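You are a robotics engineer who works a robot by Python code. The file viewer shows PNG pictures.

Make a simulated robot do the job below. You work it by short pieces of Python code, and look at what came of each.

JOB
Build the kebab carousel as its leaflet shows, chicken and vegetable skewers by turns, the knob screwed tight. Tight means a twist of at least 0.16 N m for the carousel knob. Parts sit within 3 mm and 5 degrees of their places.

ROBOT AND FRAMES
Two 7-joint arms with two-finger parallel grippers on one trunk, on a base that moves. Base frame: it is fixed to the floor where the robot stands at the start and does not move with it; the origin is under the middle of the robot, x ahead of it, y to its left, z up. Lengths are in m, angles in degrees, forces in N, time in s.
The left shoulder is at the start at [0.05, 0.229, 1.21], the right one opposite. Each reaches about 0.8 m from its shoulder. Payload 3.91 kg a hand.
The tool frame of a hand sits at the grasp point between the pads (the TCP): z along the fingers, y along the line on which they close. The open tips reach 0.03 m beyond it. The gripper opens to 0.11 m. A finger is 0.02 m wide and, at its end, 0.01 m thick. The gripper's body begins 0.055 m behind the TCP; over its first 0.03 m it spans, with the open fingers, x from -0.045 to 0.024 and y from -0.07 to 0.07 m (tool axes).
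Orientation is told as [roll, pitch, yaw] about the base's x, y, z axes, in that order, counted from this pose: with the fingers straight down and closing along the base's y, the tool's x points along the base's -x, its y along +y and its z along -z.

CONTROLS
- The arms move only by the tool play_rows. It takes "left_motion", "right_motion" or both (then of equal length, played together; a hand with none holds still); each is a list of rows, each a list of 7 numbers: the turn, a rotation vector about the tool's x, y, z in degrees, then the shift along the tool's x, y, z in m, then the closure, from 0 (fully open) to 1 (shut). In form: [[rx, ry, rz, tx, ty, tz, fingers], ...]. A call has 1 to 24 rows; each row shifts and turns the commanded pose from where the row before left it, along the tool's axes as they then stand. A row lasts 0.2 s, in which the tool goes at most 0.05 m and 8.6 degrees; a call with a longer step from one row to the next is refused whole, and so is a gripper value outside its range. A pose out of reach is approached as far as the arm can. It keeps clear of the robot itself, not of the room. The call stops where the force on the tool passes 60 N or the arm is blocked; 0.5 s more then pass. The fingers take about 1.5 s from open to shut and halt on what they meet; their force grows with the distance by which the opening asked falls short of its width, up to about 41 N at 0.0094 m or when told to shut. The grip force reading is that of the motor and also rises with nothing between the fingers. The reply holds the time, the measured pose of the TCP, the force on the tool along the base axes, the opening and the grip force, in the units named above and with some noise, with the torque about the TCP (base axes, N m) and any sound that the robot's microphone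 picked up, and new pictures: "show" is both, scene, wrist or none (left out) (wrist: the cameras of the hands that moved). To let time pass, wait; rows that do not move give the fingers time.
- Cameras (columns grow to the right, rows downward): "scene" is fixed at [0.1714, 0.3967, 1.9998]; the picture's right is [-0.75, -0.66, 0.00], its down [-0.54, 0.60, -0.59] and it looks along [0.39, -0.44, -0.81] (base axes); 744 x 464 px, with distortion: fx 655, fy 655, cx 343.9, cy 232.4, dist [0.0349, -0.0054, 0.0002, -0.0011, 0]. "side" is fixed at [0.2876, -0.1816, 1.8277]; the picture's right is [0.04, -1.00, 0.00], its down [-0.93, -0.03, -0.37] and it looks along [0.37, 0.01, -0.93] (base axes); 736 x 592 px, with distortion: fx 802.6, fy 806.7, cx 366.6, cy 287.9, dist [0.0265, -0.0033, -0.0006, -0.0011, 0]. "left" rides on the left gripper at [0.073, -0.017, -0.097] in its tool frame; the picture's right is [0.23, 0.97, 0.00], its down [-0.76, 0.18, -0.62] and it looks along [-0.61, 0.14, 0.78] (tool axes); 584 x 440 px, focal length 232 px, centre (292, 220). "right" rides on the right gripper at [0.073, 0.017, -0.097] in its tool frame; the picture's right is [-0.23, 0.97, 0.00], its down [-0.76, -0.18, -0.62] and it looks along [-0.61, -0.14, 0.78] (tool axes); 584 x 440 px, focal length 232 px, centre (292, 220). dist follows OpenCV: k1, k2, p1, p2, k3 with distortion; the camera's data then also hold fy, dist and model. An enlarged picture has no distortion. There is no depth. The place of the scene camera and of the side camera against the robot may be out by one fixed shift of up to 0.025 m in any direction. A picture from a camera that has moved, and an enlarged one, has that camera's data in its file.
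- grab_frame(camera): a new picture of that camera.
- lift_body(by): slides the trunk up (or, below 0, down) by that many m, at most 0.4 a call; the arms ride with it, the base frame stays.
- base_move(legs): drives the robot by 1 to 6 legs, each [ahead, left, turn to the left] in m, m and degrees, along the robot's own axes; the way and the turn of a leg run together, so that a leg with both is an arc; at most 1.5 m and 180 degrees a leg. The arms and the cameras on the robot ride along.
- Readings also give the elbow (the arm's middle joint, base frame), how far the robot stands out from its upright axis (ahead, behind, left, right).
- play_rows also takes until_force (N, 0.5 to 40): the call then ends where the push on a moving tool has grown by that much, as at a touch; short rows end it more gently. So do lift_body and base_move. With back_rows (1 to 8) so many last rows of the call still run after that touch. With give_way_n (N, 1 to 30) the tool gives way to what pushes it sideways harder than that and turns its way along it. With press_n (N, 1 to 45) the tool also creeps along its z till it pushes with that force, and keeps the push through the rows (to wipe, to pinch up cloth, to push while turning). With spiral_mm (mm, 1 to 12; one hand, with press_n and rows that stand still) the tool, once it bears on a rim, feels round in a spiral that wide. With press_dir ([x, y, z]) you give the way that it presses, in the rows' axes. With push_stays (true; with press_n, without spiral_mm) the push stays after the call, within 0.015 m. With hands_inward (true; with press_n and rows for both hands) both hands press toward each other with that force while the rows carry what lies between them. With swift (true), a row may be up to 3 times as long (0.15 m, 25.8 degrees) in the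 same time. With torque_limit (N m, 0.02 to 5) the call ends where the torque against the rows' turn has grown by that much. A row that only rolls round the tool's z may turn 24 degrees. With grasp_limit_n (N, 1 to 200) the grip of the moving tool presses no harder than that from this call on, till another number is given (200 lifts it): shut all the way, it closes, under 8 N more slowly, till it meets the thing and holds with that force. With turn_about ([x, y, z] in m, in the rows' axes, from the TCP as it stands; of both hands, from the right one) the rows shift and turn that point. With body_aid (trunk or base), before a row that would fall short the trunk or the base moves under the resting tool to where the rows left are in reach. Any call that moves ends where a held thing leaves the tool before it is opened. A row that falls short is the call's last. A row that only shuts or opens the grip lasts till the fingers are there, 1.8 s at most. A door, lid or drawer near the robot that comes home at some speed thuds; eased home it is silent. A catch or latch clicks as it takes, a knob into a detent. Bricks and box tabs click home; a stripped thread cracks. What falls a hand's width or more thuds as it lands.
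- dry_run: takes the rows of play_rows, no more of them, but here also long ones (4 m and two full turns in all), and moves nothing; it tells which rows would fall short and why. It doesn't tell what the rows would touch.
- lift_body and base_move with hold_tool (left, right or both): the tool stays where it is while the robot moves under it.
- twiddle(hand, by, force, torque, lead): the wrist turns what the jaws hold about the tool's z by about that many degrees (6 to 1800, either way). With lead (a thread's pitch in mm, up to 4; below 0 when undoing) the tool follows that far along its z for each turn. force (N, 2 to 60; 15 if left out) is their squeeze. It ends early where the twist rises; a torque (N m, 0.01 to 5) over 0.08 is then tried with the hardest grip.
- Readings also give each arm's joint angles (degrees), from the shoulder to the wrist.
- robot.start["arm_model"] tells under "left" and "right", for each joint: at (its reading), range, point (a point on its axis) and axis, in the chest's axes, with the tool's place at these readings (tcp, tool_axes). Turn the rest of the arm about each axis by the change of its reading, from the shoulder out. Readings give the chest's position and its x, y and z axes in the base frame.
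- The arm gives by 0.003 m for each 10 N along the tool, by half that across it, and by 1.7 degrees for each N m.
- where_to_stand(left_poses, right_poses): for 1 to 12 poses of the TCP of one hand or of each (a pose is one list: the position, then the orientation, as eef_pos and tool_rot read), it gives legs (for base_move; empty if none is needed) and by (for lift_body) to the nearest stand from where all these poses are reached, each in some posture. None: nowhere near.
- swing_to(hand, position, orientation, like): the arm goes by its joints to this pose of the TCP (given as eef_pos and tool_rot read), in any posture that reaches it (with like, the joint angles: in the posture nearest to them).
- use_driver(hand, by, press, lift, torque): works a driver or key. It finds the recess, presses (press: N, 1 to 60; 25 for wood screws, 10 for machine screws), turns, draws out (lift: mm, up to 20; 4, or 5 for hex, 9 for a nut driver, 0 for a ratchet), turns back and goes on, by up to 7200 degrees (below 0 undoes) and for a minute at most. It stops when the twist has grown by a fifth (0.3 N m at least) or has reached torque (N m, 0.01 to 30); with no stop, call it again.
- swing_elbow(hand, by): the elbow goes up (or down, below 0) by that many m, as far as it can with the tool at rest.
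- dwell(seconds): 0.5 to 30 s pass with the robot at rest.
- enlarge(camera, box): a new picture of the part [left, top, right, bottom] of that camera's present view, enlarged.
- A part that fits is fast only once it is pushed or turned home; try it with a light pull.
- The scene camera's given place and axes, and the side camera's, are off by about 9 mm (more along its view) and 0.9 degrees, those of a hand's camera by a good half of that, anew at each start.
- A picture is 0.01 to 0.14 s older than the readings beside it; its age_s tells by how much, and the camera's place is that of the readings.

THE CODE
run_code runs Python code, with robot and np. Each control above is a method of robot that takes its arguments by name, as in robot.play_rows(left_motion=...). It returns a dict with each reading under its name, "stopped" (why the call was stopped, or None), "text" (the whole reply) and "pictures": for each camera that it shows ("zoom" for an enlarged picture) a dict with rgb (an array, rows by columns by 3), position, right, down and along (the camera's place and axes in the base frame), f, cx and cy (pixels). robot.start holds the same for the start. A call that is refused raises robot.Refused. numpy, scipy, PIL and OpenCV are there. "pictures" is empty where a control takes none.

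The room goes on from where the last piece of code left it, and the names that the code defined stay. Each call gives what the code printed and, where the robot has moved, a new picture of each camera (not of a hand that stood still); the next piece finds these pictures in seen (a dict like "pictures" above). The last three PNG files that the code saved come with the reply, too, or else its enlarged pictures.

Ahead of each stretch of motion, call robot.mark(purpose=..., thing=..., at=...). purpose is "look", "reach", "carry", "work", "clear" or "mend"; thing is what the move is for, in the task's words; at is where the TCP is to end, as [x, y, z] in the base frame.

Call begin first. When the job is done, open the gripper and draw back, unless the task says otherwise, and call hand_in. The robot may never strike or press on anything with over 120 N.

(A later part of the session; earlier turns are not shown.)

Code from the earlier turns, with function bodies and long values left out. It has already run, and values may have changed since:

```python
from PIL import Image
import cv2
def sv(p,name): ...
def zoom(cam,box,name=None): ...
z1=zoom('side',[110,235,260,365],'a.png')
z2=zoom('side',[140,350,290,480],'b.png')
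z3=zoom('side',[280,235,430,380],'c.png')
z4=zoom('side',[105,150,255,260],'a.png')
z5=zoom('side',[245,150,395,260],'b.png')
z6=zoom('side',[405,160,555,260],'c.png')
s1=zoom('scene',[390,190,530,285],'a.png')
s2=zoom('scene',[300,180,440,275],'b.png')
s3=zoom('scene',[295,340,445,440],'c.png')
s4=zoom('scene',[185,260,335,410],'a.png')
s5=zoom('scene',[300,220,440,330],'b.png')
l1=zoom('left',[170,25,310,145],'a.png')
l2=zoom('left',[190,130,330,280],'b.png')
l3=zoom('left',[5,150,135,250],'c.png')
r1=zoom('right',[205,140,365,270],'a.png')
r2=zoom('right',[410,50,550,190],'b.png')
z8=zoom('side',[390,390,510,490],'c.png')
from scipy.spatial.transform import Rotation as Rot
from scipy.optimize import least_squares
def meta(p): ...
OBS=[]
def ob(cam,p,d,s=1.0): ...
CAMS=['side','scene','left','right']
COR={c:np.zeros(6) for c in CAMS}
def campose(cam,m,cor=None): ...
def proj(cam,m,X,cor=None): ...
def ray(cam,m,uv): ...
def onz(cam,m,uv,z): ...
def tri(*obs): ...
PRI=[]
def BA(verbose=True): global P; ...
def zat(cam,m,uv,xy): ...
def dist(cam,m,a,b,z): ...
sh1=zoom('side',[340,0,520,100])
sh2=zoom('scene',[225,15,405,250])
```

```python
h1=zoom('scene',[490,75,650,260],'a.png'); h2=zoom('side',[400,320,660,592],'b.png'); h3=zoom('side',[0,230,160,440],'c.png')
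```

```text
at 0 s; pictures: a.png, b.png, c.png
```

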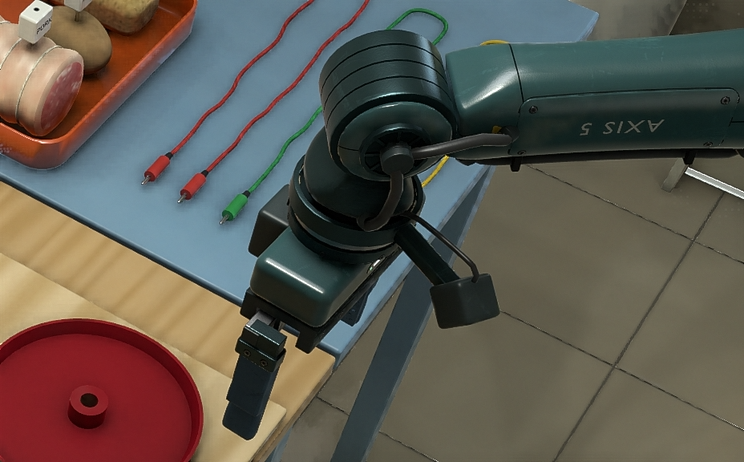

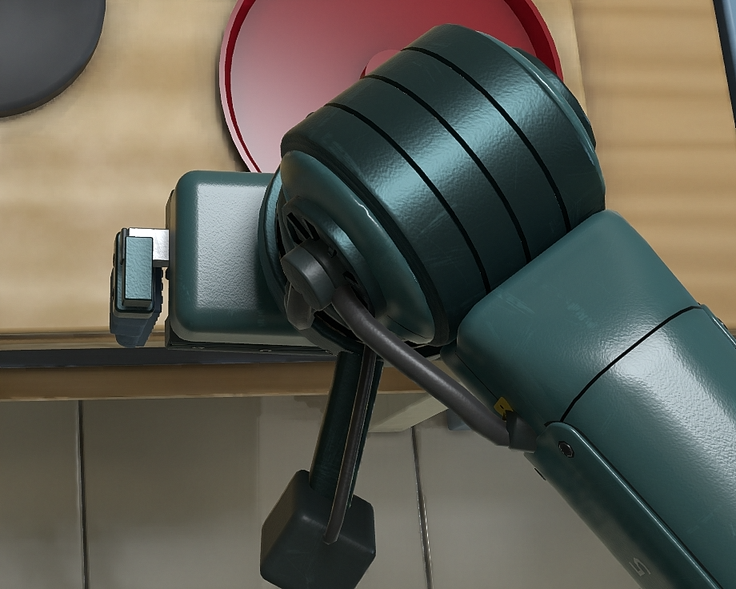

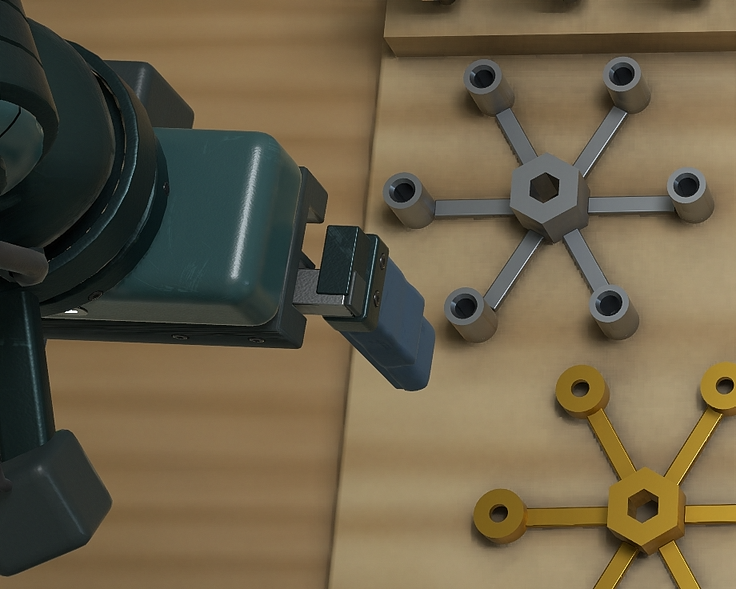

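```python
from scipy.spatial.transform import Slerp
R0=np.diag([-1.,1,-1])
def Rt(az,t):
    a,t=np.radians([az,t]); z=np.array([np.sin(t)*np.cos(a),np.sin(t)*np.sin(a),-np.cos(t)]); x=np.array([np.cos(t)*np.cos(a),np.cos(t)*np.sin(a),np.sin(t)])
    return np.array([x,np.cross(z,x),z]).T
def rpy2R(r): return Rot.from_euler('xyz',r,degrees=True).as_matrix()@R0
def R2rpy(R): return Rot.from_matrix(R@R0.T).as_euler('xyz',degrees=True)
CMD={h:[np.array(robot.start[h+'_eef_pos']),R0.copy(),0.0] for h in ('left','right')}
LAST=robot.start
def clo(w): return float(np.clip(1-w/0.11,0,1))
def poses2rows(start,poses):
    p,R,_=start; rows=[]
    for q,S,g in poses:
        rows.append([*np.degrees(Rot.from_matrix(R.T@S).as_rotvec()),*(R.T@(q-p)),g]); p,R=q,S
    return [[float(v) for v in r] for r in rows]
def path(start,pts,R1=None,g1=None,n=None,step=0.035,rstep=7.5,blend=0.04,rwin=(0,1),gwin=(0,1),ease=0.5):
    p0,Ra,g0=start; R1=Ra if R1 is None else R1; g1=g0 if g1 is None else g1
    W=[np.array(p0,float)]+[np.array(p,float) for p in pts]; D=[W[0]]
    for i in range(1,len(W)-1):
        a,b,c=W[i-1],W[i],W[i+1]; la,lc=np.linalg.norm(a-b),np.linalg.norm(c-b)
        A=b+(a-b)/la*min(blend,la/2); C=b+(c-b)/lc*min(blend,lc/2)
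        D+=[(1-t)**2*A+2*t*(1-t)*b+t*t*C for t in np.linspace(0,1,12)]
    D=np.array(D+[W[-1]]); s=np.r_[0,np.cumsum(np.linalg.norm(np.diff(D,axis=0),axis=1)+1e-12)]
    rv=Rot.from_matrix(Ra.T@R1).as_rotvec()
    def make(n):
        t=np.arange(1,n+1)/n; u=(1-ease)*t+ease*(3*t*t-2*t**3); out=[]
        for v in u:
            w=np.clip((v-rwin[0])/(rwin[1]-rwin[0]),0,1); k=np.clip((v-gwin[0])/(gwin[1]-gwin[0]),0,1)
            out.append([np.array([np.interp(v*s[-1],s,D[:,j]) for j in range(3)]),Ra@Rot.from_rotvec(rv*w).as_matrix(),float(np.clip(g0+(g1-g0)*k,0,1))])
        return out
    if n: return make(n)
    for n in range(1,200):
        o=make(n); r=np.array(poses2rows(start,o))
        if np.linalg.norm(r[:,:3],axis=1).max()<=rstep and np.linalg.norm(r[:,3:6],axis=1).max()<=step: return o
def rep(r,h):
    print(h,'t',r['t'],'stop',r['stopped'],'pos',r[h+'_eef_pos'],'rot',r[h+'_tool_rot'],'F',r[h+'_force'],'T',r[h+'_ft_torque'],'w',r[h+'_grip_width'],'gf',r[h+'_finger_force'])
    print('   cmd',CMD[h][0],R2rpy(CMD[h][1]).round(2),'q',r[h+'_joint angles'],'chest',r['chest position'])
    for k in r:
        if k not in robot.start: print('   ',k,r[k])
def play(left=None,right=None,**kw):
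    global LAST
    M={h:list(v) for h,v in (('left',left),('right',right)) if v}
    n=max(len(v) for v in M.values())
    for v in M.values(): v+=[v[-1]]*(n-len(v))
    assert n<=24,n
    r=robot.play_rows(**{h+'_motion':poses2rows(CMD[h],v) for h,v in M.items()},**kw); LAST=r
    for h,v in M.items():
        CMD[h]=[v[-1][0].copy(),v[-1][1].copy(),v[-1][2]]
        if r['stopped']: CMD[h][0]=np.array(r[h+'_eef_pos']); CMD[h][1]=rpy2R(r[h+'_tool_rot'])
        rep(r,h)
    return r
def dry(h,poses):
    r=robot.dry_run(**{h+'_motion':poses2rows(CMD[h],poses)}); print(r['text']); return r
Z=np.array([0,0,1.])
Rtray=Rt(55,50)
gt=np.array([*P['tray'][:2],0.879]); tcp_t=gt-0.0216*Rtray[:,2]
pre=tcp_t+0.045*Z-0.02*Rtray[:,2]
pp=path(CMD['right'],[pre+[-0.02,0,0.08],pre],Rtray,clo(0.06),rstep=8.3,ease=0.3)
print(len(pp)); dry('right',pp)
d=P['tip']-P['tray']; d[2]=0
dry('right',pp+[[tcp_t,Rtray,0.5],[tcp_t+0.24*Z,Rtray,0.5],[tcp_t+d+0.24*Z,Rtray,0.5],[tcp_t+d+0.012*Z,Rtray,0.5]])
f1=zoom('right',[170,120,440,280],'a.png'); f2=zoom('left',[150,130,420,280],'b.png'); zz=zoom('scene',[290,15,390,125],'c.png')
```

```text
19
every row is in reach
right hand would fall short: row 20, 21, 23 (row 20: joint 1 at its end (1 is at the shoulder); short by 0.058 m and 0.0 degrees; another posture of the arm reaches the last pose; with body_aid the robot looks for a place from which the rows are in reach)
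at 0 s; pictures: scene, side, a.png, b.png, c.png
```

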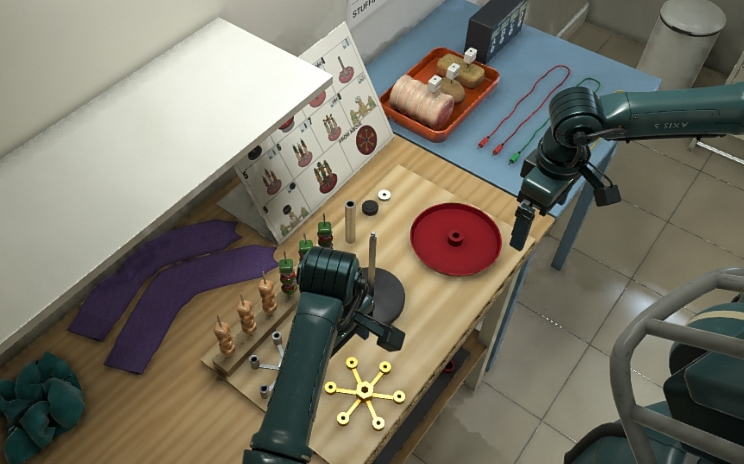

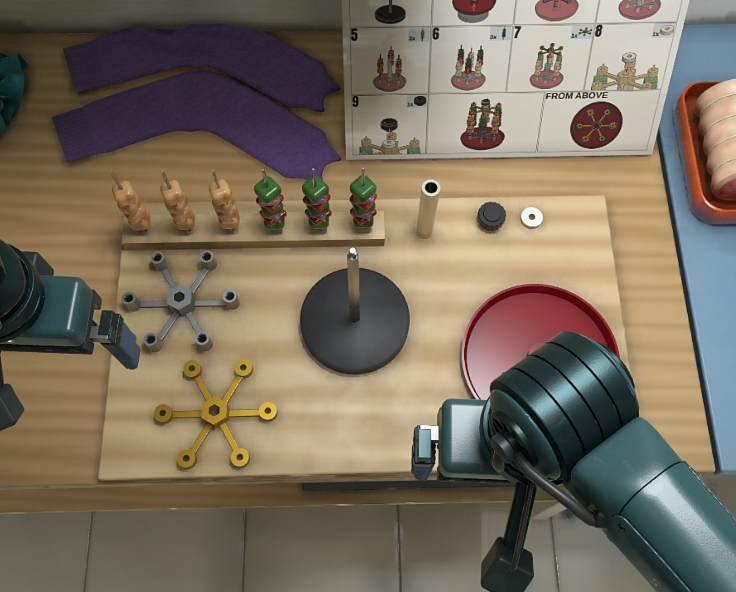

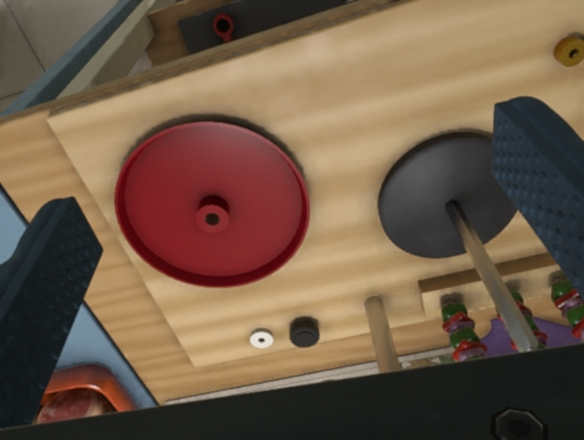

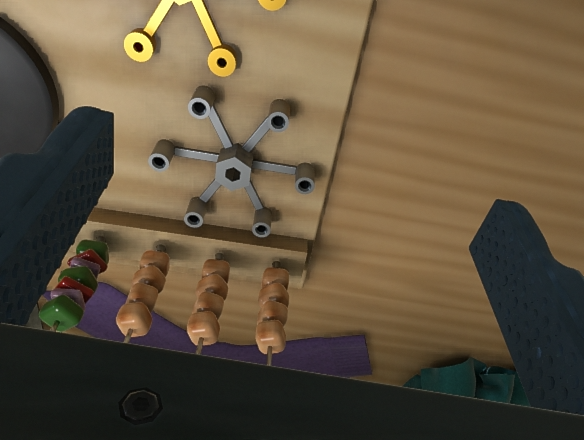

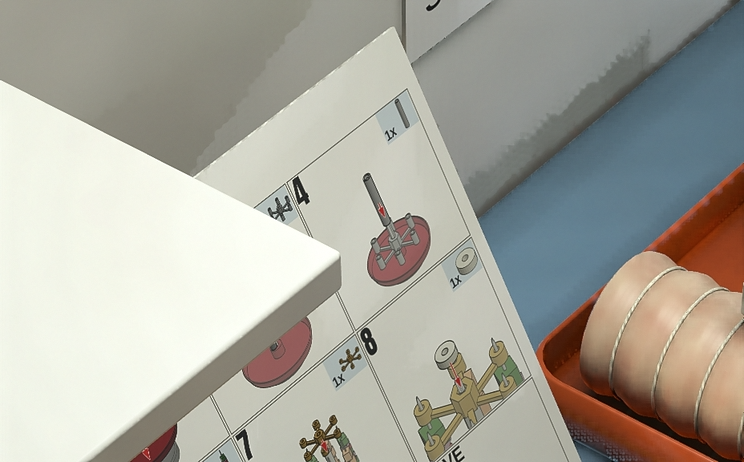

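```python
AM=robot.start['arm_model']; CH=np.array(robot.start['chest position'])
def FK(h,q,full=False):
    m=AM[h]; R=np.eye(3); t=np.zeros(3); pts=[];axs=[]
    for i in range(7):
        a=np.array(m['axis'][i]);a=a/np.linalg.norm(a); p=np.array(m['point'][i])
        pts.append(R@p+t+CH); axs.append(R@a)
        Ri=cv2.Rodrigues(a*np.radians(q[i]-m['at'][i]))[0]
        t=t+R@(p-Ri@p); R=R@Ri
    o=(R@np.array(m['tcp'])+t+CH,R@np.array(m['tool_axes']).T)
    return o+(np.array(pts),np.array(axs)) if full else o
def IK(h,p,R,q0,it=80):
    q=np.array(q0,float); rg=np.array(AM[h]['range'])
    for _ in range(it):
        a,S,pts,axs=FK(h,q,True); e=np.r_[p-a,0.3*Rot.from_matrix(R@S.T).as_rotvec()]
        if np.linalg.norm(e)<2e-4: return q
        J=np.vstack([np.cross(axs,a-pts).T,0.3*axs.T]); dq=J.T@np.linalg.solve(J@J.T+1e-4*np.eye(6),e)
        dq*=min(1,0.4/np.abs(dq).max()); q=np.clip(q+np.degrees(dq),rg[:,0],rg[:,1])
    return None
def postures(h,p,R,n=60):
    rg=np.array(AM[h]['range']); out=[]; rs=np.random.RandomState(0)
    for _ in range(n):
        q=IK(h,p,R,rs.uniform(rg[:,0],rg[:,1]))
        if q is not None and all(np.abs(q-o).max()>15 for o in out): out.append(q)
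    out.sort(key=lambda q:(q[5]>0,FK(h,q,True)[2][3][2]))
    for q in out: print(q.round(0),'elbow',FK(h,q,True)[2][3].round(2),'margin',np.minimum(q-rg[:,0],rg[:,1]-q).min().round(0))
    return out
print('tray');o=postures('right',tcp_t,Rtray)
print('over shaft');o=postures('right',tcp_t+d+0.24*Z,Rtray)
print('knob');o=postures('right',P['tip']+0.03*Z,Rt(60,0))
Rsp=Rt(-56.8,50); tcp_s=P['cH']-0.005*Z-0.0216*Rsp[:,2]
print('spider');o=postures('left',tcp_s,Rsp)
print('spider shaft');o=postures('left',P['tip']+0.03*Z-0.0216*Rsp[:,2],Rsp)
```

```text
tray
[ 33.  20.  26.  62.  51. -95. 100.] elbow [ 0.22 -0.34  0.98] margin 20.0
[  42.    9.   48.   62.   26. -104.   89.] elbow [ 0.26 -0.29  0.99] margin 11.0
[ 30.  42. -11.  62.  89. -73. 108.] elbow [ 0.18 -0.44  1.02] margin 42.0
[  63.   -0.   85.   62.  -19. -105.   65.] elbow [ 0.33 -0.25  1.07] margin 10.0
[ 48.  58. -59.  62. 125. -54. 101.] elbow [ 0.19 -0.49  1.1 ] margin 39.0
[ 78.   2. 112.  62. -49. -96.  51.] elbow [ 0.35 -0.26  1.14] margin 19.0
[  77.   60. -110.   62.  162.  -44.   85.] elbow [ 0.22 -0.49  1.16] margin 2.0
[ 90.  10. 134.  63. -72. -84.  44.] elbow [ 0.35 -0.3   1.2 ] margin 13.0
[  95.   52. -146.   62. -164.  -44.   66.] elbow [ 0.25 -0.47  1.21] margin 0.0
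[  34.   18.   29.   62. -133.   97.  -82.] elbow [ 0.23 -0.34  0.98] margin 18.0
[  29.   34.    3.   62. -105.   82.  -73.] elbow [ 0.19 -0.4   1.  ] margin 33.0
[  46.    6.   56.   62. -164.  106.  -96.] elbow [ 0.28 -0.28  1.  ] margin 0.0
[  61.   -0.   83.   62.  164.  106. -114.] elbow [ 0.32 -0.25  1.06] margin 0.0
[ 42.  56. -47.  62. -63.  57. -76.] elbow [ 0.18 -0.48  1.08] margin 58.0
[  77.    2.  110.   62.  133.   97. -128.] elbow [ 0.35 -0.26  1.14] margin 18.0
[  75.   60. -107.   62.  -21.   45.  -94.] elbow [ 0.21 -0.49  1.16] margin 40.0
[  84.   58. -122.   62.   -8.   44. -101.] elbow [ 0.22 -0.49  1.18] margin 25.0
[  94.   53. -145.   62.   15.   44. -113.] elbow [ 0.25 -0.47  1.21] margin 2.0
over shaft
[  58.  -13.   24.   86.   18. -114.  127.] elbow [ 0.32 -0.17  1.06] margin 1.0
[ 63.  35. -37.  86.  79. -75. 160.] elbow [ 0.29 -0.4   1.1 ] margin 12.0
[ 83.  46. -71.  86.  99. -56. 160.] elbow [ 0.28 -0.44  1.19] margin 12.0
[-60. 139.  51.  86. 146. -32. 138.] elbow [ 0.27 -0.42  1.32] margin 6.0
[ 127.   37. -140.   86.  164.  -29.  126.] elbow [ 0.26 -0.41  1.35] margin 0.0
[130. -19. 147.  86. -83. -71.  68.] elbow [ 0.29 -0.14  1.39] margin 0.0
[  54.   18.  -12.   86. -121.   93.  -27.] elbow [ 0.3  -0.32  1.05] margin 22.0
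[  58.  -14.   26.   86. -164.  114.  -54.] elbow [ 0.32 -0.16  1.06] margin 0.0
[ 80.  46. -67.  86. -83.  58. -20.] elbow [ 0.28 -0.44  1.18] margin 57.0
[ 108.   46. -108.   86.  -56.   39.  -29.] elbow [ 0.27 -0.44  1.27] margin 39.0
[ 125.   38. -136.   86.  -22.   29.  -50.] elbow [ 0.26 -0.41  1.34] margin 11.0
[ 129.   34. -145.   86.   -6.   28.  -62.] elbow [ 0.26 -0.39  1.36] margin 2.0
knob
[  85.    9.  -51.   47.   58. -113.  149.] elbow [ 0.36 -0.27  1.19] margin 2.0
[  96.   14.  -82.   47.   88. -101.  153.] elbow [ 0.35 -0.29  1.24] margin 14.0
[ 119.    4. -147.   47.  149.  -79.  141.] elbow [ 0.33 -0.24  1.34] margin 0.0
[  86.   10.  -55.   47. -118.  111.  -30.] elbow [ 0.36 -0.27  1.2 ] margin 4.0
[ 93.  14. -75.  47. -99. 104. -27.] elbow [ 0.35 -0.28  1.23] margin 11.0
[ 105.   14. -105.   47.  -72.   92.  -28.] elbow [ 0.35 -0.28  1.28] margin 23.0
[ 111.   11. -122.   47.  -56.   86.  -31.] elbow [ 0.34 -0.27  1.31] margin 25.0
[119. -22. 147.  47.  40.  81. -66.] elbow [ 0.31 -0.12  1.33] margin 0.0
[ 118.    4. -146.   47.  -32.   79.  -39.] elbow [ 0.33 -0.24  1.34] margin 1.0
spider
[ 35. -11.  13.  70.  28. -80. 116.] elbow [0.24 0.17 0.97] margin 12.0
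[ 41.  19. -34.  70.  66. -57. 139.] elbow [0.26 0.32 1.  ] margin 33.0
[ 41. -23.  34.  70.  11. -85. 103.] elbow [0.25 0.12 1.  ] margin 0.0
[ 50.  27. -55.  70.  80. -46. 143.] elbow [0.27 0.35 1.03] margin 29.0
[ 61.  32. -76.  70.  94. -35. 144.] elbow [0.29 0.37 1.08] margin 28.0
[  87.   27. -125.   70.  164.  -15.  107.] elbow [0.33 0.36 1.19] margin 0.0
[  92.   23. -136.   70. -164.  -15.   83.] elbow [0.34 0.34 1.21] margin 0.0
[  96.   19. -145.   70. -138.  -18.   65.] elbow [0.35 0.32 1.23] margin 2.0
[ 96. -23. 146.  70. -61. -61.  53.] elbow [0.34 0.12 1.23] margin 0.0
[  34.   -4.    2.   70. -142.   76.  -57.] elbow [0.24 0.21 0.97] margin 19.0
[  37.  -15.   19.   70. -157.   82.  -68.] elbow [0.24 0.16 0.98] margin 7.0
[  49.   27.  -53.   70. -101.   46.  -37.] elbow [0.27 0.35 1.03] margin 50.0
[ 64.  32. -81.  70. -81.  32. -36.] elbow [0.3  0.38 1.09] margin 55.0
[  77.   32. -104.   70.  -57.   21.  -45.] elbow [0.32 0.37 1.14] margin 43.0
[  88.   27. -127.   70.  -11.   15.  -77.] elbow [0.33 0.35 1.19] margin 20.0
[  92.   24. -134.   70.   13.   15.  -95.] elbow [0.34 0.34 1.21] margin 13.0
[  96.   20. -144.   70.   38.   17. -113.] elbow [0.35 0.32 1.22] margin 3.0
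spider shaft
[ 58. -23. -14.  67.  23. -83. 156.] elbow [0.3  0.1  1.08] margin 0.0
[ 66.  -7. -40.  67.  47. -72. 172.] elbow [0.34 0.18 1.1 ] margin 0.0
[ 120.   -4. -135.   67.  164.  -18.  152.] elbow [0.32 0.19 1.35] margin 0.0
[  58.  -23.  -13.   67. -157.   83.  -24.] elbow [0.3  0.1  1.08] margin 0.0
[  70.   -3.  -47.   67. -127.   69.   -5.] elbow [0.34 0.2  1.11] margin 20.0
[ 91.   6. -85.  67. -95.  46.   6.] elbow [0.36 0.24 1.22] margin 29.0
[ 103.    6. -104.   67.  -76.   33.    4.] elbow [0.35 0.24 1.28] margin 29.0
[ 114.    0. -124.   67.  -45.   22.   -9.] elbow [0.34 0.21 1.33] margin 23.0
[ 125.  -10. -147.   67.   20.   19.  -54.] elbow [0.31 0.16 1.37] margin 0.0
at 0 s; pictures: none, as the robot has not moved
```

```python
pre=tcp_t+0.07*Z-0.02*Rtray[:,2]
qg=IK('right',pre,Rtray,[52,56,-52,72,-68,57,-60]); print(qg.round(0),pre)
q0=np.array(AM['right']['at'])
for u in np.linspace(0,1,11):
    a,S,pts,_=FK('right',q0+(qg-q0)*u,True); print(u.round(1),a.round(3),S[:,2].round(2),'cam',(a+S@[0.085,0.02,-0.11]).round(3),'wrist',pts[5].round(3),'elbow',pts[3].round(2))
```

```text
[ 48.  65. -48.  72. -62.  61. -67.] [ 0.5501 -0.3975  0.9757]
0.0 [ 0.385 -0.271  1.203] [ 0.  0. -1.] cam [ 0.3   -0.251  1.313] wrist [ 0.385 -0.271  1.393] elbow [ 0.14 -0.44  1.42]
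0.1 [ 0.401 -0.323  1.214] [ 0.1   0.1  -0.99] cam [ 0.315 -0.29   1.32 ] wrist [ 0.382 -0.343  1.402] elbow [ 0.11 -0.47  1.4 ]
0.2 [ 0.411 -0.374  1.214] [ 0.2   0.2  -0.96] cam [ 0.33  -0.332  1.321] wrist [ 0.373 -0.411  1.397] elbow [ 0.08 -0.49  1.37]
0.3 [ 0.417 -0.42   1.203] [ 0.29  0.28 -0.92] cam [ 0.345 -0.374  1.314] wrist [ 0.363 -0.473  1.377] elbow [ 0.07 -0.51  1.34]
0.4 [ 0.424 -0.457  1.18 ] [ 0.36  0.34 -0.87] cam [ 0.361 -0.414  1.298] wrist [ 0.355 -0.523  1.345] elbow [ 0.06 -0.53  1.3 ]
0.5 [ 0.433 -0.482  1.148] [ 0.42  0.41 -0.81] cam [ 0.381 -0.448  1.274] wrist [ 0.354 -0.559  1.303] elbow [ 0.06 -0.54  1.26]
0.6 [ 0.448 -0.493  1.111] [ 0.46  0.46 -0.76] cam [ 0.406 -0.472  1.243] wrist [ 0.361 -0.58   1.255] elbow [ 0.06 -0.54  1.22]
0.7 [ 0.468 -0.489  1.071] [ 0.48  0.51 -0.71] cam [ 0.436 -0.483  1.208] wrist [ 0.377 -0.586  1.207] elbow [ 0.08 -0.54  1.19]
0.8 [ 0.492 -0.47   1.033] [ 0.48  0.56 -0.68] cam [ 0.471 -0.48   1.172] wrist [ 0.401 -0.576  1.162] elbow [ 0.1  -0.53  1.16]
0.9 [ 0.521 -0.439  1.001] [ 0.47  0.6  -0.65] cam [ 0.509 -0.463  1.139] wrist [ 0.432 -0.552  1.125] elbow [ 0.13 -0.52  1.14]
1.0 [ 0.55  -0.397  0.976] [ 0.44  0.63 -0.64] cam [ 0.549 -0.433  1.112] wrist [ 0.466 -0.517  1.098] elbow [ 0.17 -0.5   1.12]
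at 0 s; pictures: none, as the robot has not moved
```

```python
robot.mark(purpose='reach',thing='drip tray',at=[float(v) for v in tcp_t])
r=robot.swing_to(hand='right',position=[float(v) for v in pre],orientation=[float(v) for v in R2rpy(Rtray)],like=[float(v) for v in qg]); LAST=r
CMD['right']=[pre.copy(),Rtray.copy(),0.0]; rep(r,'right'); print(r['text'])
```

```text
right t 3.0 stop None pos [0.5509, -0.3967, 0.9756] rot [-0.1, 49.8, -125.1] F [-0.8, 0.7, -0.5] T [-0.03, 0.0, 0.01] w 0.1099 gf 0.0
   cmd [ 0.5501 -0.3975  0.9757] [   0.   50. -125.] q [47.3, 64.3, -47.7, 71.5, -62.0, 61.1, -67.3] chest [-0.0004, -0.0009, 1.2093]
t: 3.0
left_eef_pos: [0.4772, 0.1026, 1.1628]
left_tool_rot: [0.0, 0.0, 0.0]
left_force: [0.6, 0.5, 0.8]
left_ft_torque: [-0.02, 0.03, -0.02]
left_grip_width: 0.1101
left_finger_force: 0.1
left_joint angles: [105.3, 27.3, -85.3, 87.9, -76.6, 102.0, -117.4]
left_elbow: [0.3246, 0.3537, 1.2849]
right_eef_pos: [0.5509, -0.3967, 0.9756]
right_tool_rot: [-0.1, 49.8, -125.1]
right_force: [-0.8, 0.7, -0.5]
right_ft_torque: [-0.03, 0.0, 0.01]
right_grip_width: 0.1099
right_finger_force: 0.0
right_joint angles: [47.3, 64.3, -47.7, 71.5, -62.0, 61.1, -67.3]
right_elbow: [0.1669, -0.5025, 1.12]
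trunk travel left (down, up): [-0.43, 0.073]
robot x, y, heading: [0.0003, -0.0014, 0.2]
stands out: [0.621, 0.295, 0.417, 0.573]
chest position: [-0.0004, -0.0009, 1.2093]
chest axes: [[1.0, 0.0, 0.0001], [0.0, 1.0, 0.0], [-0.0001, 0.0, 1.0]]
at 3 s; pictures: scene, right, side
```

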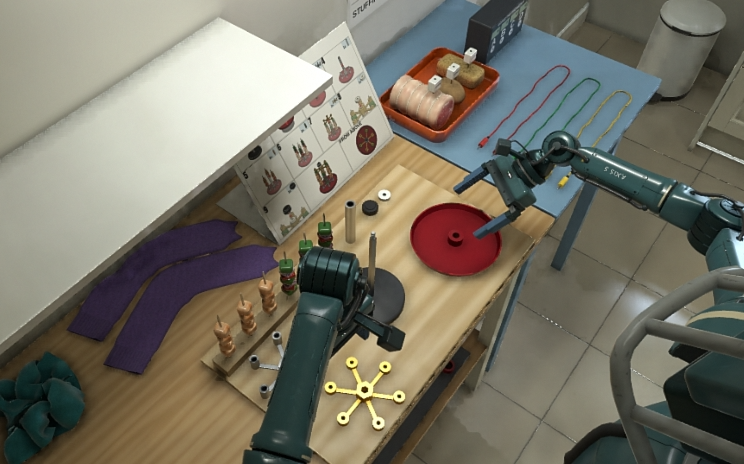

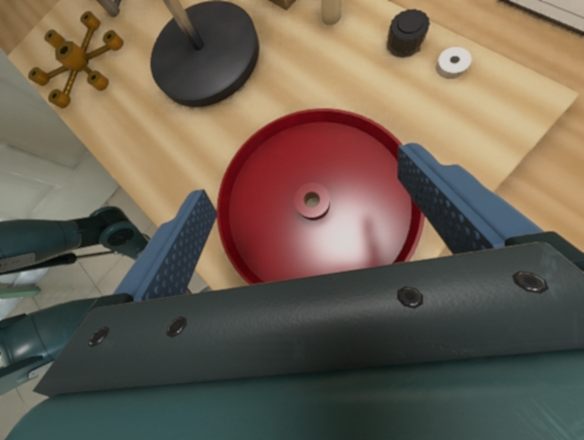

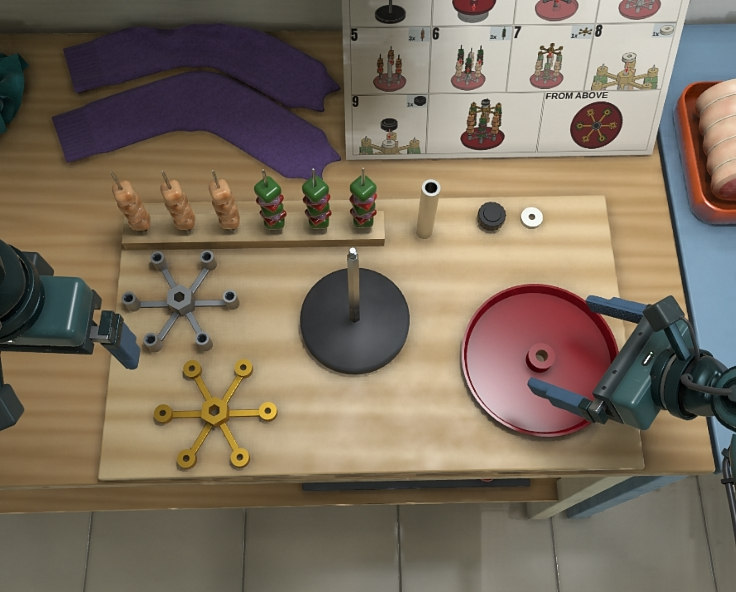

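```python
r3=zoom('right',[262,160,362,240],'a.png'); r4=zoom('right',[375,0,485,90],'b.png'); r5=zoom('right',[20,5,140,115],'c.png')
print(proj('right',r3,P['tray']),proj('right',r4,P['wash']),proj('right',r4,P['knob']))
for n in 'ABCDEFH': print(n,proj('right',r5,P['g'+n]))
print(meta(r3))
```

```text
[271.1521 239.0868] [385.2548 321.5165] [175.7917 144.001 ]
A [320.6036  68.9912]
B [411.3202 146.6661]
C [350.0135 308.9626]
D [195.4983 381.8408]
E [115.0319 292.3192]
F [178.0553 141.4872]
H [227.5924 197.9299]
{'position': array([ 0.5489, -0.4298,  1.0936]), 'right': array([ 0.712 , -0.6802, -0.1746]), 'down': array([-0.7022, -0.6881, -0.1828]), 'along': array([ 0.0041,  0.2527, -0.9675]), 'f': 1278.5, 'cx': 182.0, 'cy': 330.0, 'age_s': 0.051}
at 3 s; pictures: a.png, b.png, c.png
```

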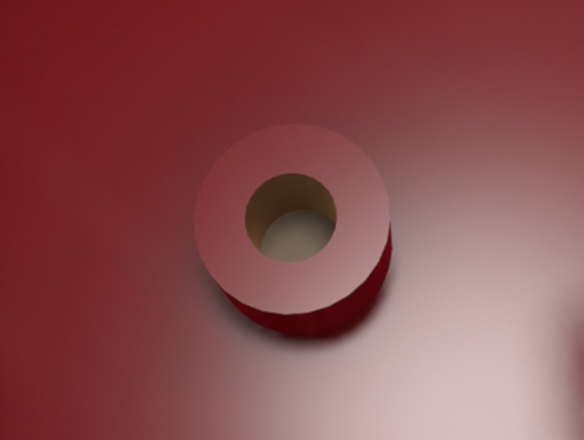

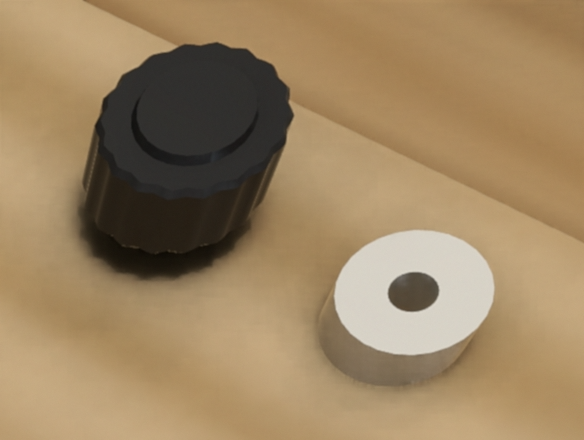

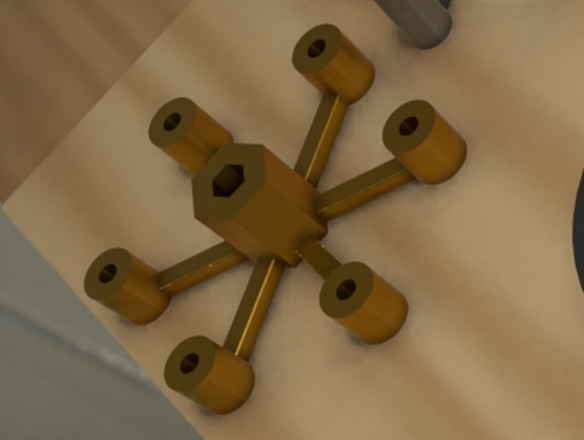

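```python
z9=zoom('side',[520,285,700,430],'a.png'); s6=zoom('scene',[440,150,560,250],'b.png'); r6=zoom('right',[0,0,584,440],'c.png')
print(proj('side',z9,P['tray']))
```

```text
[ 90.3127 286.2384]
at 3 s; pictures: a.png, b.png, c.png
```

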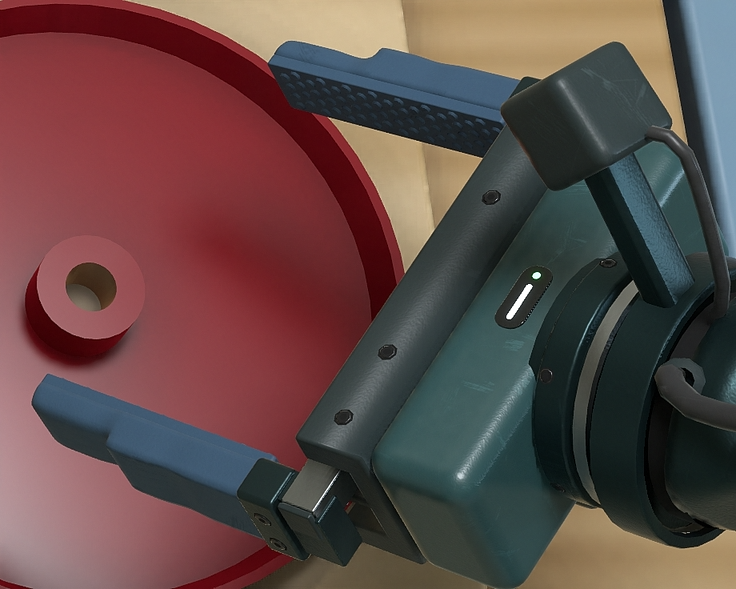

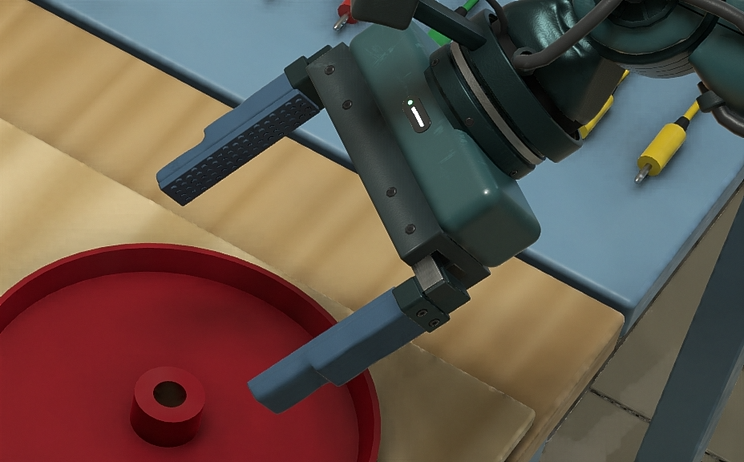

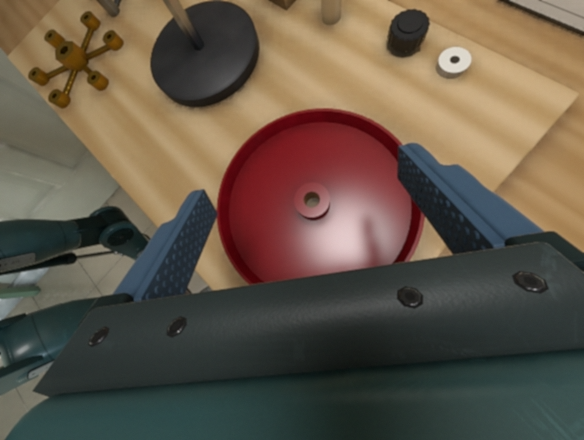

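```python
ob('right',r3,dict(tray=(291.5,218)),1.5)
ob('right',r4,dict(wash=(413.5,291.5),knob=(197,105)),1.5)
ob('right',r5,dict(gA=(316.5,48),gB=(408,125.5),gC=(346,289),gD=(189,363),gE=(108,273),gF=(172,121.5),gH=(229,180)),1.5)
ob('side',z9,dict(tray=(91,287)))
def Rm(m):
    R=np.array([m['right'],m['down'],m['along']]).T; U,_,Vt=np.linalg.svd(R); return U@Vt
RCT={h:np.array(AM[h]['tool_axes'])@Rm(robot.start['pictures'][h]) for h in ('left','right')}
def toolpose(h,r,m): return np.array(r[h+'_eef_pos']),Rm(m)@RCT[h].T
T0={h:toolpose(h,robot.start,robot.start['pictures'][h]) for h in ('left','right')}
T1=toolpose('right',LAST,r3)
print(R2rpy(T1[1]))
print('cam in tool',T0['right'][1].T@(r1['position']-T0['right'][0]),T1[1].T@(r3['position']-T1[0]),T0['left'][1].T@(l1['position']-T0['left'][0]))
TOBS=[]
def tob(T,cam,p,d,s=1.5):
    for k,v in d.items(): TOBS.append((k,cam,meta(p),np.array(v,float),s,T))
# screws S1..S4 from tool -y to +y
tob(T1,'side',z9,dict(S1=(343.5,416.5),S2=(388,352),S3=(491,197)))
tob(T1,'scene',s6,dict(S1=(410.5,229),S2=(392,192),S3=(347.5,104.5),S4=(329.5,69.5)))
tob(T1,'right',r6,dict(S1=(98,337),S2=(176,326.5),S3=(410,297),S4=(531,282)))
tob(T0['right'],'side',z8,dict(S4=(379,531),S3=(564,539)),3)
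tob(T0['left'],'side',h3,dict(S1=(257,340),S2=(180,337)),2)
tob(T0['left'],'left',robot.start['pictures']['left'],dict(S1=(123,278),S2=(215,290.5),S3=(400,316.5),S4=(464,326)))
SC=np.array([0.024,0.045,0.025,-0.063])
def screw(n,sc): return np.array([sc[0],dict(S1=-sc[1],S2=-sc[2],S3=sc[2],S4=sc[1])[n],sc[3]])
def BA(verbose=True,sp=0.0005,sr=0.1):
    global P,SC
    names=sorted({o[0] for o in OBS})
    X0=[tri(*[(o[1],o[2],o[3]) for o in OBS if o[0]==n]) for n in names]
    key=lambda m:tuple((np.array(m['position'])*300).round())
    views=sorted({key(o[2]) for o in OBS if o[1] in('left','right')}); nv=len(views)
    x0=np.concatenate([COR[c] for c in CAMS]+[np.zeros(3),SC]+X0+[np.zeros(6*nv)])
    Rs={c:Rm(robot.start['pictures'][c]) for c in ('side','scene')}
    def f(x):
        cor={c:x[6*i:6*i+6] for i,c in enumerate(CAMS)}; sh=x[24:27]; sc=x[27:31]
        Q={n:x[31+3*i:34+3*i] for i,n in enumerate(names)}; V=x[-6*nv:].reshape(-1,6)
        r=[(proj(c,m,Q[n],cor[c]+(V[views.index(key(m))] if c in('left','right') else 0))-uv)/s for n,c,m,uv,s in OBS]
        r+=[(proj(c,m,T[0]+T[1]@screw(n,sc),cor[c])-uv)/s for n,c,m,uv,s,T in TOBS]
        for c in ('side','scene'): r+= [(Rs[c]@cor[c][:3]-sh)/0.009,cor[c][3:]/np.radians(0.6)]
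        r+=[sh/0.012,V[:,:3].ravel()/sp,V[:,3:].ravel()/np.radians(sr),[(sc[0]-0.024)/0.001]]
        for c in ('left','right'): r+=[cor[c][:3]/0.003,cor[c][3:]/np.radians(0.35)]
        for g in (['g'+a for a in 'ABCDEF'],['c'+a for a in 'ABCDEF'],['k1','k2','k3','v1','v2','v3']):
            z=np.array([Q[n][2] for n in g]); r.append((z-z.mean())/0.0002)
        for fn in PRI: r.append(np.atleast_1d(fn(Q,cor)))
        return np.concatenate(r)
    s=least_squares(f,x0,x_scale=0.01,loss='soft_l1',f_scale=2,max_nfev=8)
    for i,c in enumerate(CAMS): COR[c]=s.x[6*i:6*i+6]
    SC=s.x[27:31]; P={n:s.x[31+3*i:34+3*i] for i,n in enumerate(names)}
    sd=np.sqrt(np.diag(np.linalg.inv(s.jac.T@s.jac)))
    for c in CAMS: print(c,COR[c][:3]*1000,np.degrees(COR[c][3:]))
    print('screws',SC); print('views',s.x[-6*nv:].reshape(-1,6)*[1e3,1e3,1e3,57.3,57.3,57.3])
    res=s.fun[:2*len(OBS+TOBS)].reshape(-1,2); print('rms',np.sqrt((res**2).mean()))
    for o,e in zip(OBS+TOBS,res):
        if np.abs(e).max()>1.7: print('big',o[0],o[1],e)
    if verbose:
        for i,n in enumerate(names): print(n,P[n],(sd[31+3*i:34+3*i]*1000).round(1))
import time; t=time.time(); BA(); print(time.time()-t)
```

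```text
[   0.0091   50.036  -125.2201]
cam in tool [ 0.0735  0.0172 -0.0962] [ 0.0723  0.0175 -0.0974] [ 0.0743 -0.0178 -0.0961]
side [-12.1612   5.0734   6.2664] [-0.367  -0.0109 -0.2334]
scene [-12.9527   2.5895  11.92  ] [ 1.1919 -0.4483  0.0549]
left [ 0.0344  1.4063 -4.2134] [-0.1655  0.327  -0.4832]
right [-3.6388  1.6093  7.7236] [-0.0573 -0.4882  0.3889]
screws [ 0.0235  0.0457  0.025  -0.0667]
views [[ 0.5018 -0.7347 -0.9085  0.0866  0.0726  0.0092]
 [ 1.2771  0.6412 -0.4138 -0.0315  0.0515 -0.0431]
 [-0.3818  0.8604  0.6289 -0.0462 -0.0366 -0.0231]]
rms 0.7687225876942917
big gH left [1.7821 1.3554]
big knob right [0.5149 4.8338]
big tray right [-0.1561 -4.6705]
big wash right [-0.7599 -3.6081]
big knob right [-0.2686 -3.2802]
big S2 side [1.7216 0.6345]
cA [0.6787 0.1093 0.8869] [0.9 0.8 1.5]
cB [0.6823 0.0473 0.8869] [0.9 0.8 1.5]
cC [0.6305 0.0128 0.8869] [0.8 0.7 1.5]
cD [0.5747 0.0407 0.8869] [0.8 0.7 1.5]
cE [0.5711 0.103  0.8869] [0.8 0.8 1.5]
cF [0.6226 0.1374 0.887 ] [0.9 0.8 1.5]
cH [0.6264 0.0749 0.8885] [1.  0.8 1.7]
gA [0.5403 0.0517 0.8742] [0.8 0.7 1.4]
gB [ 0.5439 -0.0104  0.8742] [0.8 0.6 1.4]
gC [ 0.4919 -0.0447  0.8743] [0.8 0.6 1.4]
gD [ 0.4361 -0.0168  0.8743] [0.8 0.6 1.4]
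gE [0.4326 0.0453 0.8743] [0.8 0.7 1.4]
gF [0.4846 0.0797 0.8743] [0.8 0.7 1.4]
gH [0.4882 0.0172 0.8827] [0.8 0.7 1.5]
k1 [0.7204 0.1318 1.0265] [1.  0.8 1.6]
k2 [0.7236 0.0757 1.0265] [0.9 0.7 1.6]
k3 [0.7268 0.0194 1.0265] [0.9 0.7 1.6]
knob [ 0.7593 -0.3157  0.8837] [0.9 0.8 1.7]
tip [ 0.6123 -0.1436  1.0804] [0.7 0.4 1.6]
tray [ 0.5699 -0.3718  0.8844] [0.7 0.8 1.5]
tube [ 0.7411 -0.229   0.9796] [0.8 0.7 1.6]
v1 [ 0.7304 -0.0366  1.0265] [0.8 0.6 1.6]
v2 [ 0.7337 -0.0929  1.0265] [0.8 0.6 1.6]
v3 [ 0.7368 -0.1489  1.0265] [0.8 0.6 1.6]
wash [ 0.7632 -0.3697  0.8695] [1.  0.9 1.7]
2.604069471359253
at 3 s; pictures: none, as the robot has not moved
```

```python
def crops(items,name,w=30,k=3,cols=5):
    tiles=[]
    for p,uv in items:
        M=np.array([[k,0,k*(w-uv[0]+0.5)-0.5],[0,k,k*(w-uv[1]+0.5)-0.5]],float)
        t=cv2.warpAffine(p['rgb'],M,(2*w*k,2*w*k),flags=cv2.INTER_CUBIC)
        cv2.drawMarker(t,(w*k,w*k),(0,255,0),cv2.MARKER_CROSS,14,1); tiles.append(t)
    while len(tiles)%cols: tiles.append(np.zeros_like(tiles[0]))
    Image.fromarray(np.vstack([np.hstack(tiles[i:i+cols]) for i in range(0,len(tiles),cols)])).save(name)
crops([(r1,(235,201)),(r1,(312,391)),(r1,(379,384)),(r4,(413.5,291.5)),(r5,(316.5,48)),(r5,(346,289)),(r5,(108,273)),(z9,(91,287)),(s1,(353,219)),(s2,(442,70)),(s2,(373,120)),(z6,(623,327)),(l3,(97,179)),(r2,(225,102)),(r2,(416,311))],'a.png')
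for i in range(3): print(meta(robot.grab_frame(camera='right')['pictures']['right']))
```

```text
{'position': array([ 0.5489, -0.4298,  1.0936]), 'right': array([ 0.712 , -0.6802, -0.1746]), 'down': array([-0.7022, -0.6881, -0.1828]), 'along': array([ 0.0041,  0.2527, -0.9675]), 'f': 232.5, 'cx': 292.0, 'cy': 220.0, 'age_s': 0.051}
{'position': array([ 0.5489, -0.4298,  1.0936]), 'right': array([ 0.712 , -0.6802, -0.1746]), 'down': array([-0.7022, -0.6881, -0.1828]), 'along': array([ 0.0041,  0.2527, -0.9675]), 'f': 232.5, 'cx': 292.0, 'cy': 220.0, 'age_s': 0.051}
{'position': array([ 0.5489, -0.4298,  1.0936]), 'right': array([ 0.712 , -0.6802, -0.1746]), 'down': array([-0.7022, -0.6881, -0.1828]), 'along': array([ 0.0041,  0.2527, -0.9675]), 'f': 232.5, 'cx': 292.0, 'cy': 220.0, 'age_s': 0.051}
at 3 s; pictures: a.png
```

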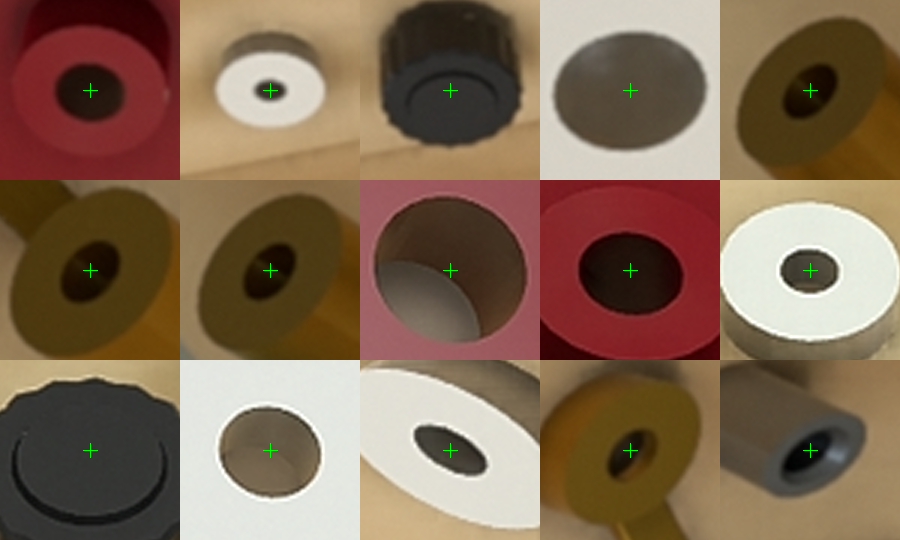

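```python
for i,o in enumerate(OBS):
    if o[0]=='knob' and o[1]=='right' and o[3][0]==379: OBS[i]=(o[0],o[1],o[2],np.array([379.5,388.3]),o[4])
_ls=least_squares
def least_squares(f,x0,**kw):
    import scipy.optimize as so
    if 'max_nfev' in kw: kw=dict(x_scale=0.01,max_nfev=25)
    return so.least_squares(f,x0,**kw)
BA(sp=0.0007,sr=0.15)
```

```text
side [-14.0977   7.7741   7.8193] [-0.1816  0.1622 -0.2655]
scene [-9.9367  5.9423 15.926 ] [ 1.3984 -0.5425  0.1195]
left [ 0.0729  1.0852 -4.6124] [-0.2557  0.2533 -0.5168]
right [-3.9045  1.3701  7.1251] [-0.069  -0.3729  0.3088]
screws [ 0.024   0.0459  0.0251 -0.0669]
views [[ 0.0373 -0.0626 -0.0358  0.0243 -0.0535  0.0834]
 [ 0.0578  0.3818 -0.0552 -0.0599  0.0396 -0.0784]
 [-0.0803  0.1914  0.099  -0.0457 -0.0108 -0.0377]]
rms 0.4232524519478943
cA [0.6785 0.1072 0.8885] [0.9 0.7 1.3]
cB [0.6821 0.0455 0.8885] [0.9 0.7 1.3]
cC [0.6305 0.0111 0.8885] [0.8 0.6 1.3]
cD [0.5748 0.0388 0.8885] [0.8 0.6 1.3]
cE [0.5712 0.1009 0.8885] [0.8 0.7 1.3]
cF [0.6226 0.1352 0.8886] [0.9 0.7 1.3]
cH [0.6265 0.073  0.8898] [0.9 0.7 1.6]
gA [0.5407 0.0499 0.8752] [0.8 0.6 1.3]
gB [ 0.5443 -0.012   0.8752] [0.7 0.6 1.3]
gC [ 0.4925 -0.0461  0.8752] [0.7 0.5 1.3]
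gD [ 0.4369 -0.0183  0.8753] [0.7 0.5 1.3]
gE [0.4333 0.0436 0.8753] [0.8 0.6 1.3]
gF [0.4852 0.0779 0.8752] [0.8 0.6 1.3]
gH [0.4888 0.0156 0.8837] [0.7 0.6 1.3]
k1 [0.7192 0.1298 1.0281] [0.9 0.7 1.4]
k2 [0.7225 0.074  1.0282] [0.9 0.6 1.4]
k3 [0.7258 0.018  1.0282] [0.8 0.6 1.5]
knob [ 0.7593 -0.3165  0.8854] [0.8 0.8 1.4]
tip [ 0.6115 -0.1442  1.0817] [0.6 0.4 1.4]
tray [ 0.5701 -0.3725  0.8853] [0.7 0.7 1.3]
tube [ 0.7405 -0.2296  0.9815] [0.7 0.6 1.5]
v1 [ 0.7294 -0.0378  1.0282] [0.8 0.5 1.5]
v2 [ 0.7327 -0.0938  1.0282] [0.7 0.5 1.4]
v3 [ 0.7359 -0.1497  1.0282] [0.7 0.5 1.5]
wash [ 0.7631 -0.3704  0.8713] [0.9 0.8 1.5]
at 3 s; pictures: none, as the robot has not moved
```

```python
def circ(c,r,z,n=72):
    a=np.linspace(0,2*np.pi,n+1); return np.stack([c[0]+r*np.cos(a),c[1]+r*np.sin(a),z+0*a],1)
def draw(cam,p,curves,name,k=1):
    im=cv2.resize(p['rgb'],None,fx=k,fy=k,interpolation=cv2.INTER_CUBIC).copy()
    for c in curves:
        uv=proj(cam,p,np.atleast_2d(c))*k+(k-1)/2
        if len(uv)==1: cv2.drawMarker(im,tuple(int(round(v)) for v in uv[0]),(0,255,0),cv2.MARKER_CROSS,10,1)
        else: cv2.polylines(im,[np.round(uv*16).astype(np.int32)],False,(0,255,0),1,cv2.LINE_AA,4)
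    Image.fromarray(im).save(name)
print('tube bottom',tri(('side',z6,(96,401)),('scene',s2,(276,290))))
print('rack corner top',tri(('side',z4,(82,482)),('scene',s4,(272,345))),'bottom',tri(('side',z4,(103,515)),('scene',s4,(276,361))))
T=P['tray']
cs=[circ(T,0.0163,0.8853),circ(T,0.0163,0.865),circ(T,0.095,0.883),circ(T,0.0075,0.8615),circ(T,0.088,0.865)]
draw('scene',s1,cs,'a.png'); draw('right',r3,cs[:2]+cs[3:4],'b.png')
draw('right',r4,[circ(P['wash'],0.014,0.8615),circ(P['wash'],0.014,0.8713),circ(P['knob'],0.018,0.8835),circ(P['knob'],0.018,0.8675)],'c.png')
```

```text
tube bottom [ 0.7411 -0.2306  0.8601]
rack corner top [0.6974 0.1556 0.884 ] bottom [0.6979 0.1562 0.8623]
at 3 s; pictures: a.png, b.png, c.png
```

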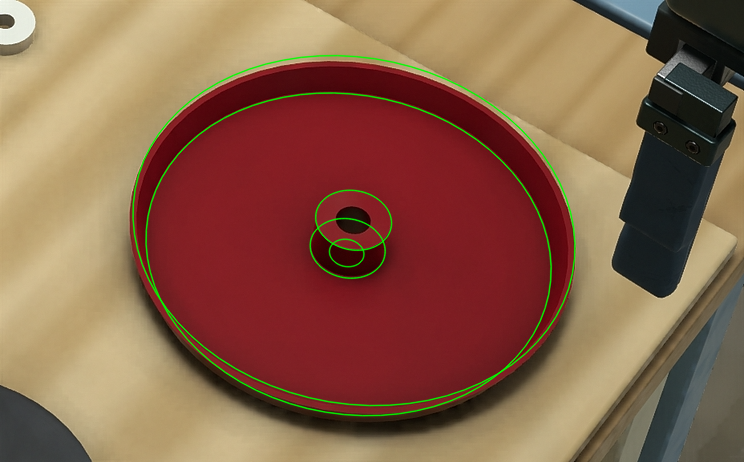

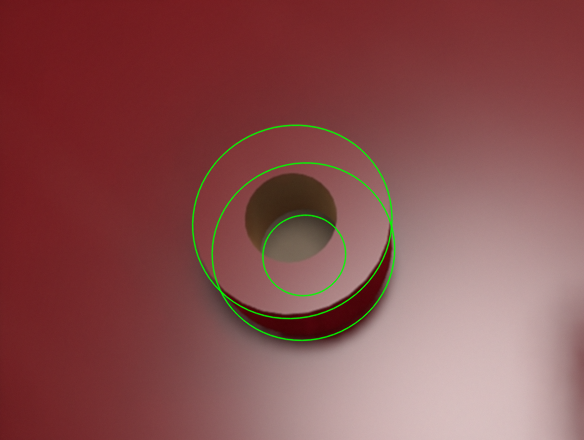

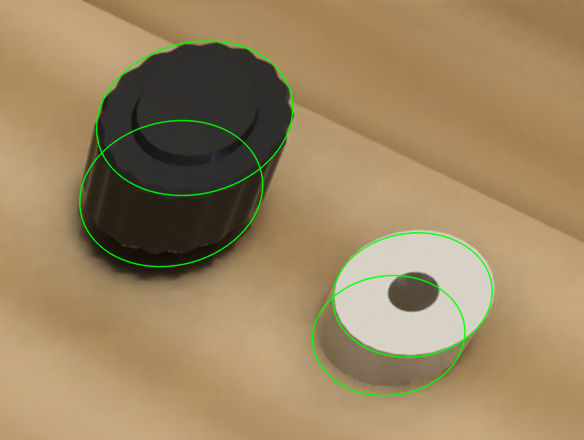

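```python
ZB=0.8633
def L(v): return [float(x) for x in v]
def hold(h,g=None,n=1):
    p,R,g0=CMD[h]; return [[p.copy(),R.copy(),g0 if g is None else g] for _ in range(n)]
gt=np.array([*P['tray'][:2],0.8837]); tcp_t=gt-0.019*Rtray[:,2]
robot.mark(purpose='reach',thing='drip tray',at=L(tcp_t))
pp=path(CMD['right'],[tcp_t+0.03*Z,tcp_t],g1=clo(0.05),n=6,gwin=(0,0.7),ease=1)
r=play(right=pp)
if not r['stopped'] and np.linalg.norm(r['right_force'])<4:
    r=play(right=hold('right',1.0))
```

```text
right t 4.6 stop None pos [0.5606, -0.3833, 0.8954] rot [-0.2, 49.9, -125.3] F [-1.1, -0.4, 0.8] T [-0.03, 0.01, 0.0] w 0.0502 gf 0.0
   cmd [ 0.5618 -0.3845  0.8959] [   0.   50. -125.] q [42.8, 56.2, -48.4, 62.2, -62.2, 57.2, -76.0] chest [-0.0003, -0.0009, 1.2093]
    right joints allow a turn about the tool's z of [260.0, -100.0]
right t 5.3 stop None pos [0.5606, -0.3835, 0.8954] rot [-0.1, 49.9, -125.3] F [0.7, -0.4, 0.2] T [-0.03, 0.02, -0.02] w 0.0311 gf 40.8
   cmd [ 0.5618 -0.3845  0.8959] [   0.   50. -125.] q [42.8, 56.3, -48.4, 62.2, -62.2, 57.1, -75.9] chest [-0.0003, -0.0009, 1.2093]
    left_mean force [-0.07, -0.41, -0.16]
    right_mean force [0.19, -0.14, -0.22]
    right joints allow a turn about the tool's z of [260.0, -100.0]
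at 5 s; pictures: scene, right, side
```

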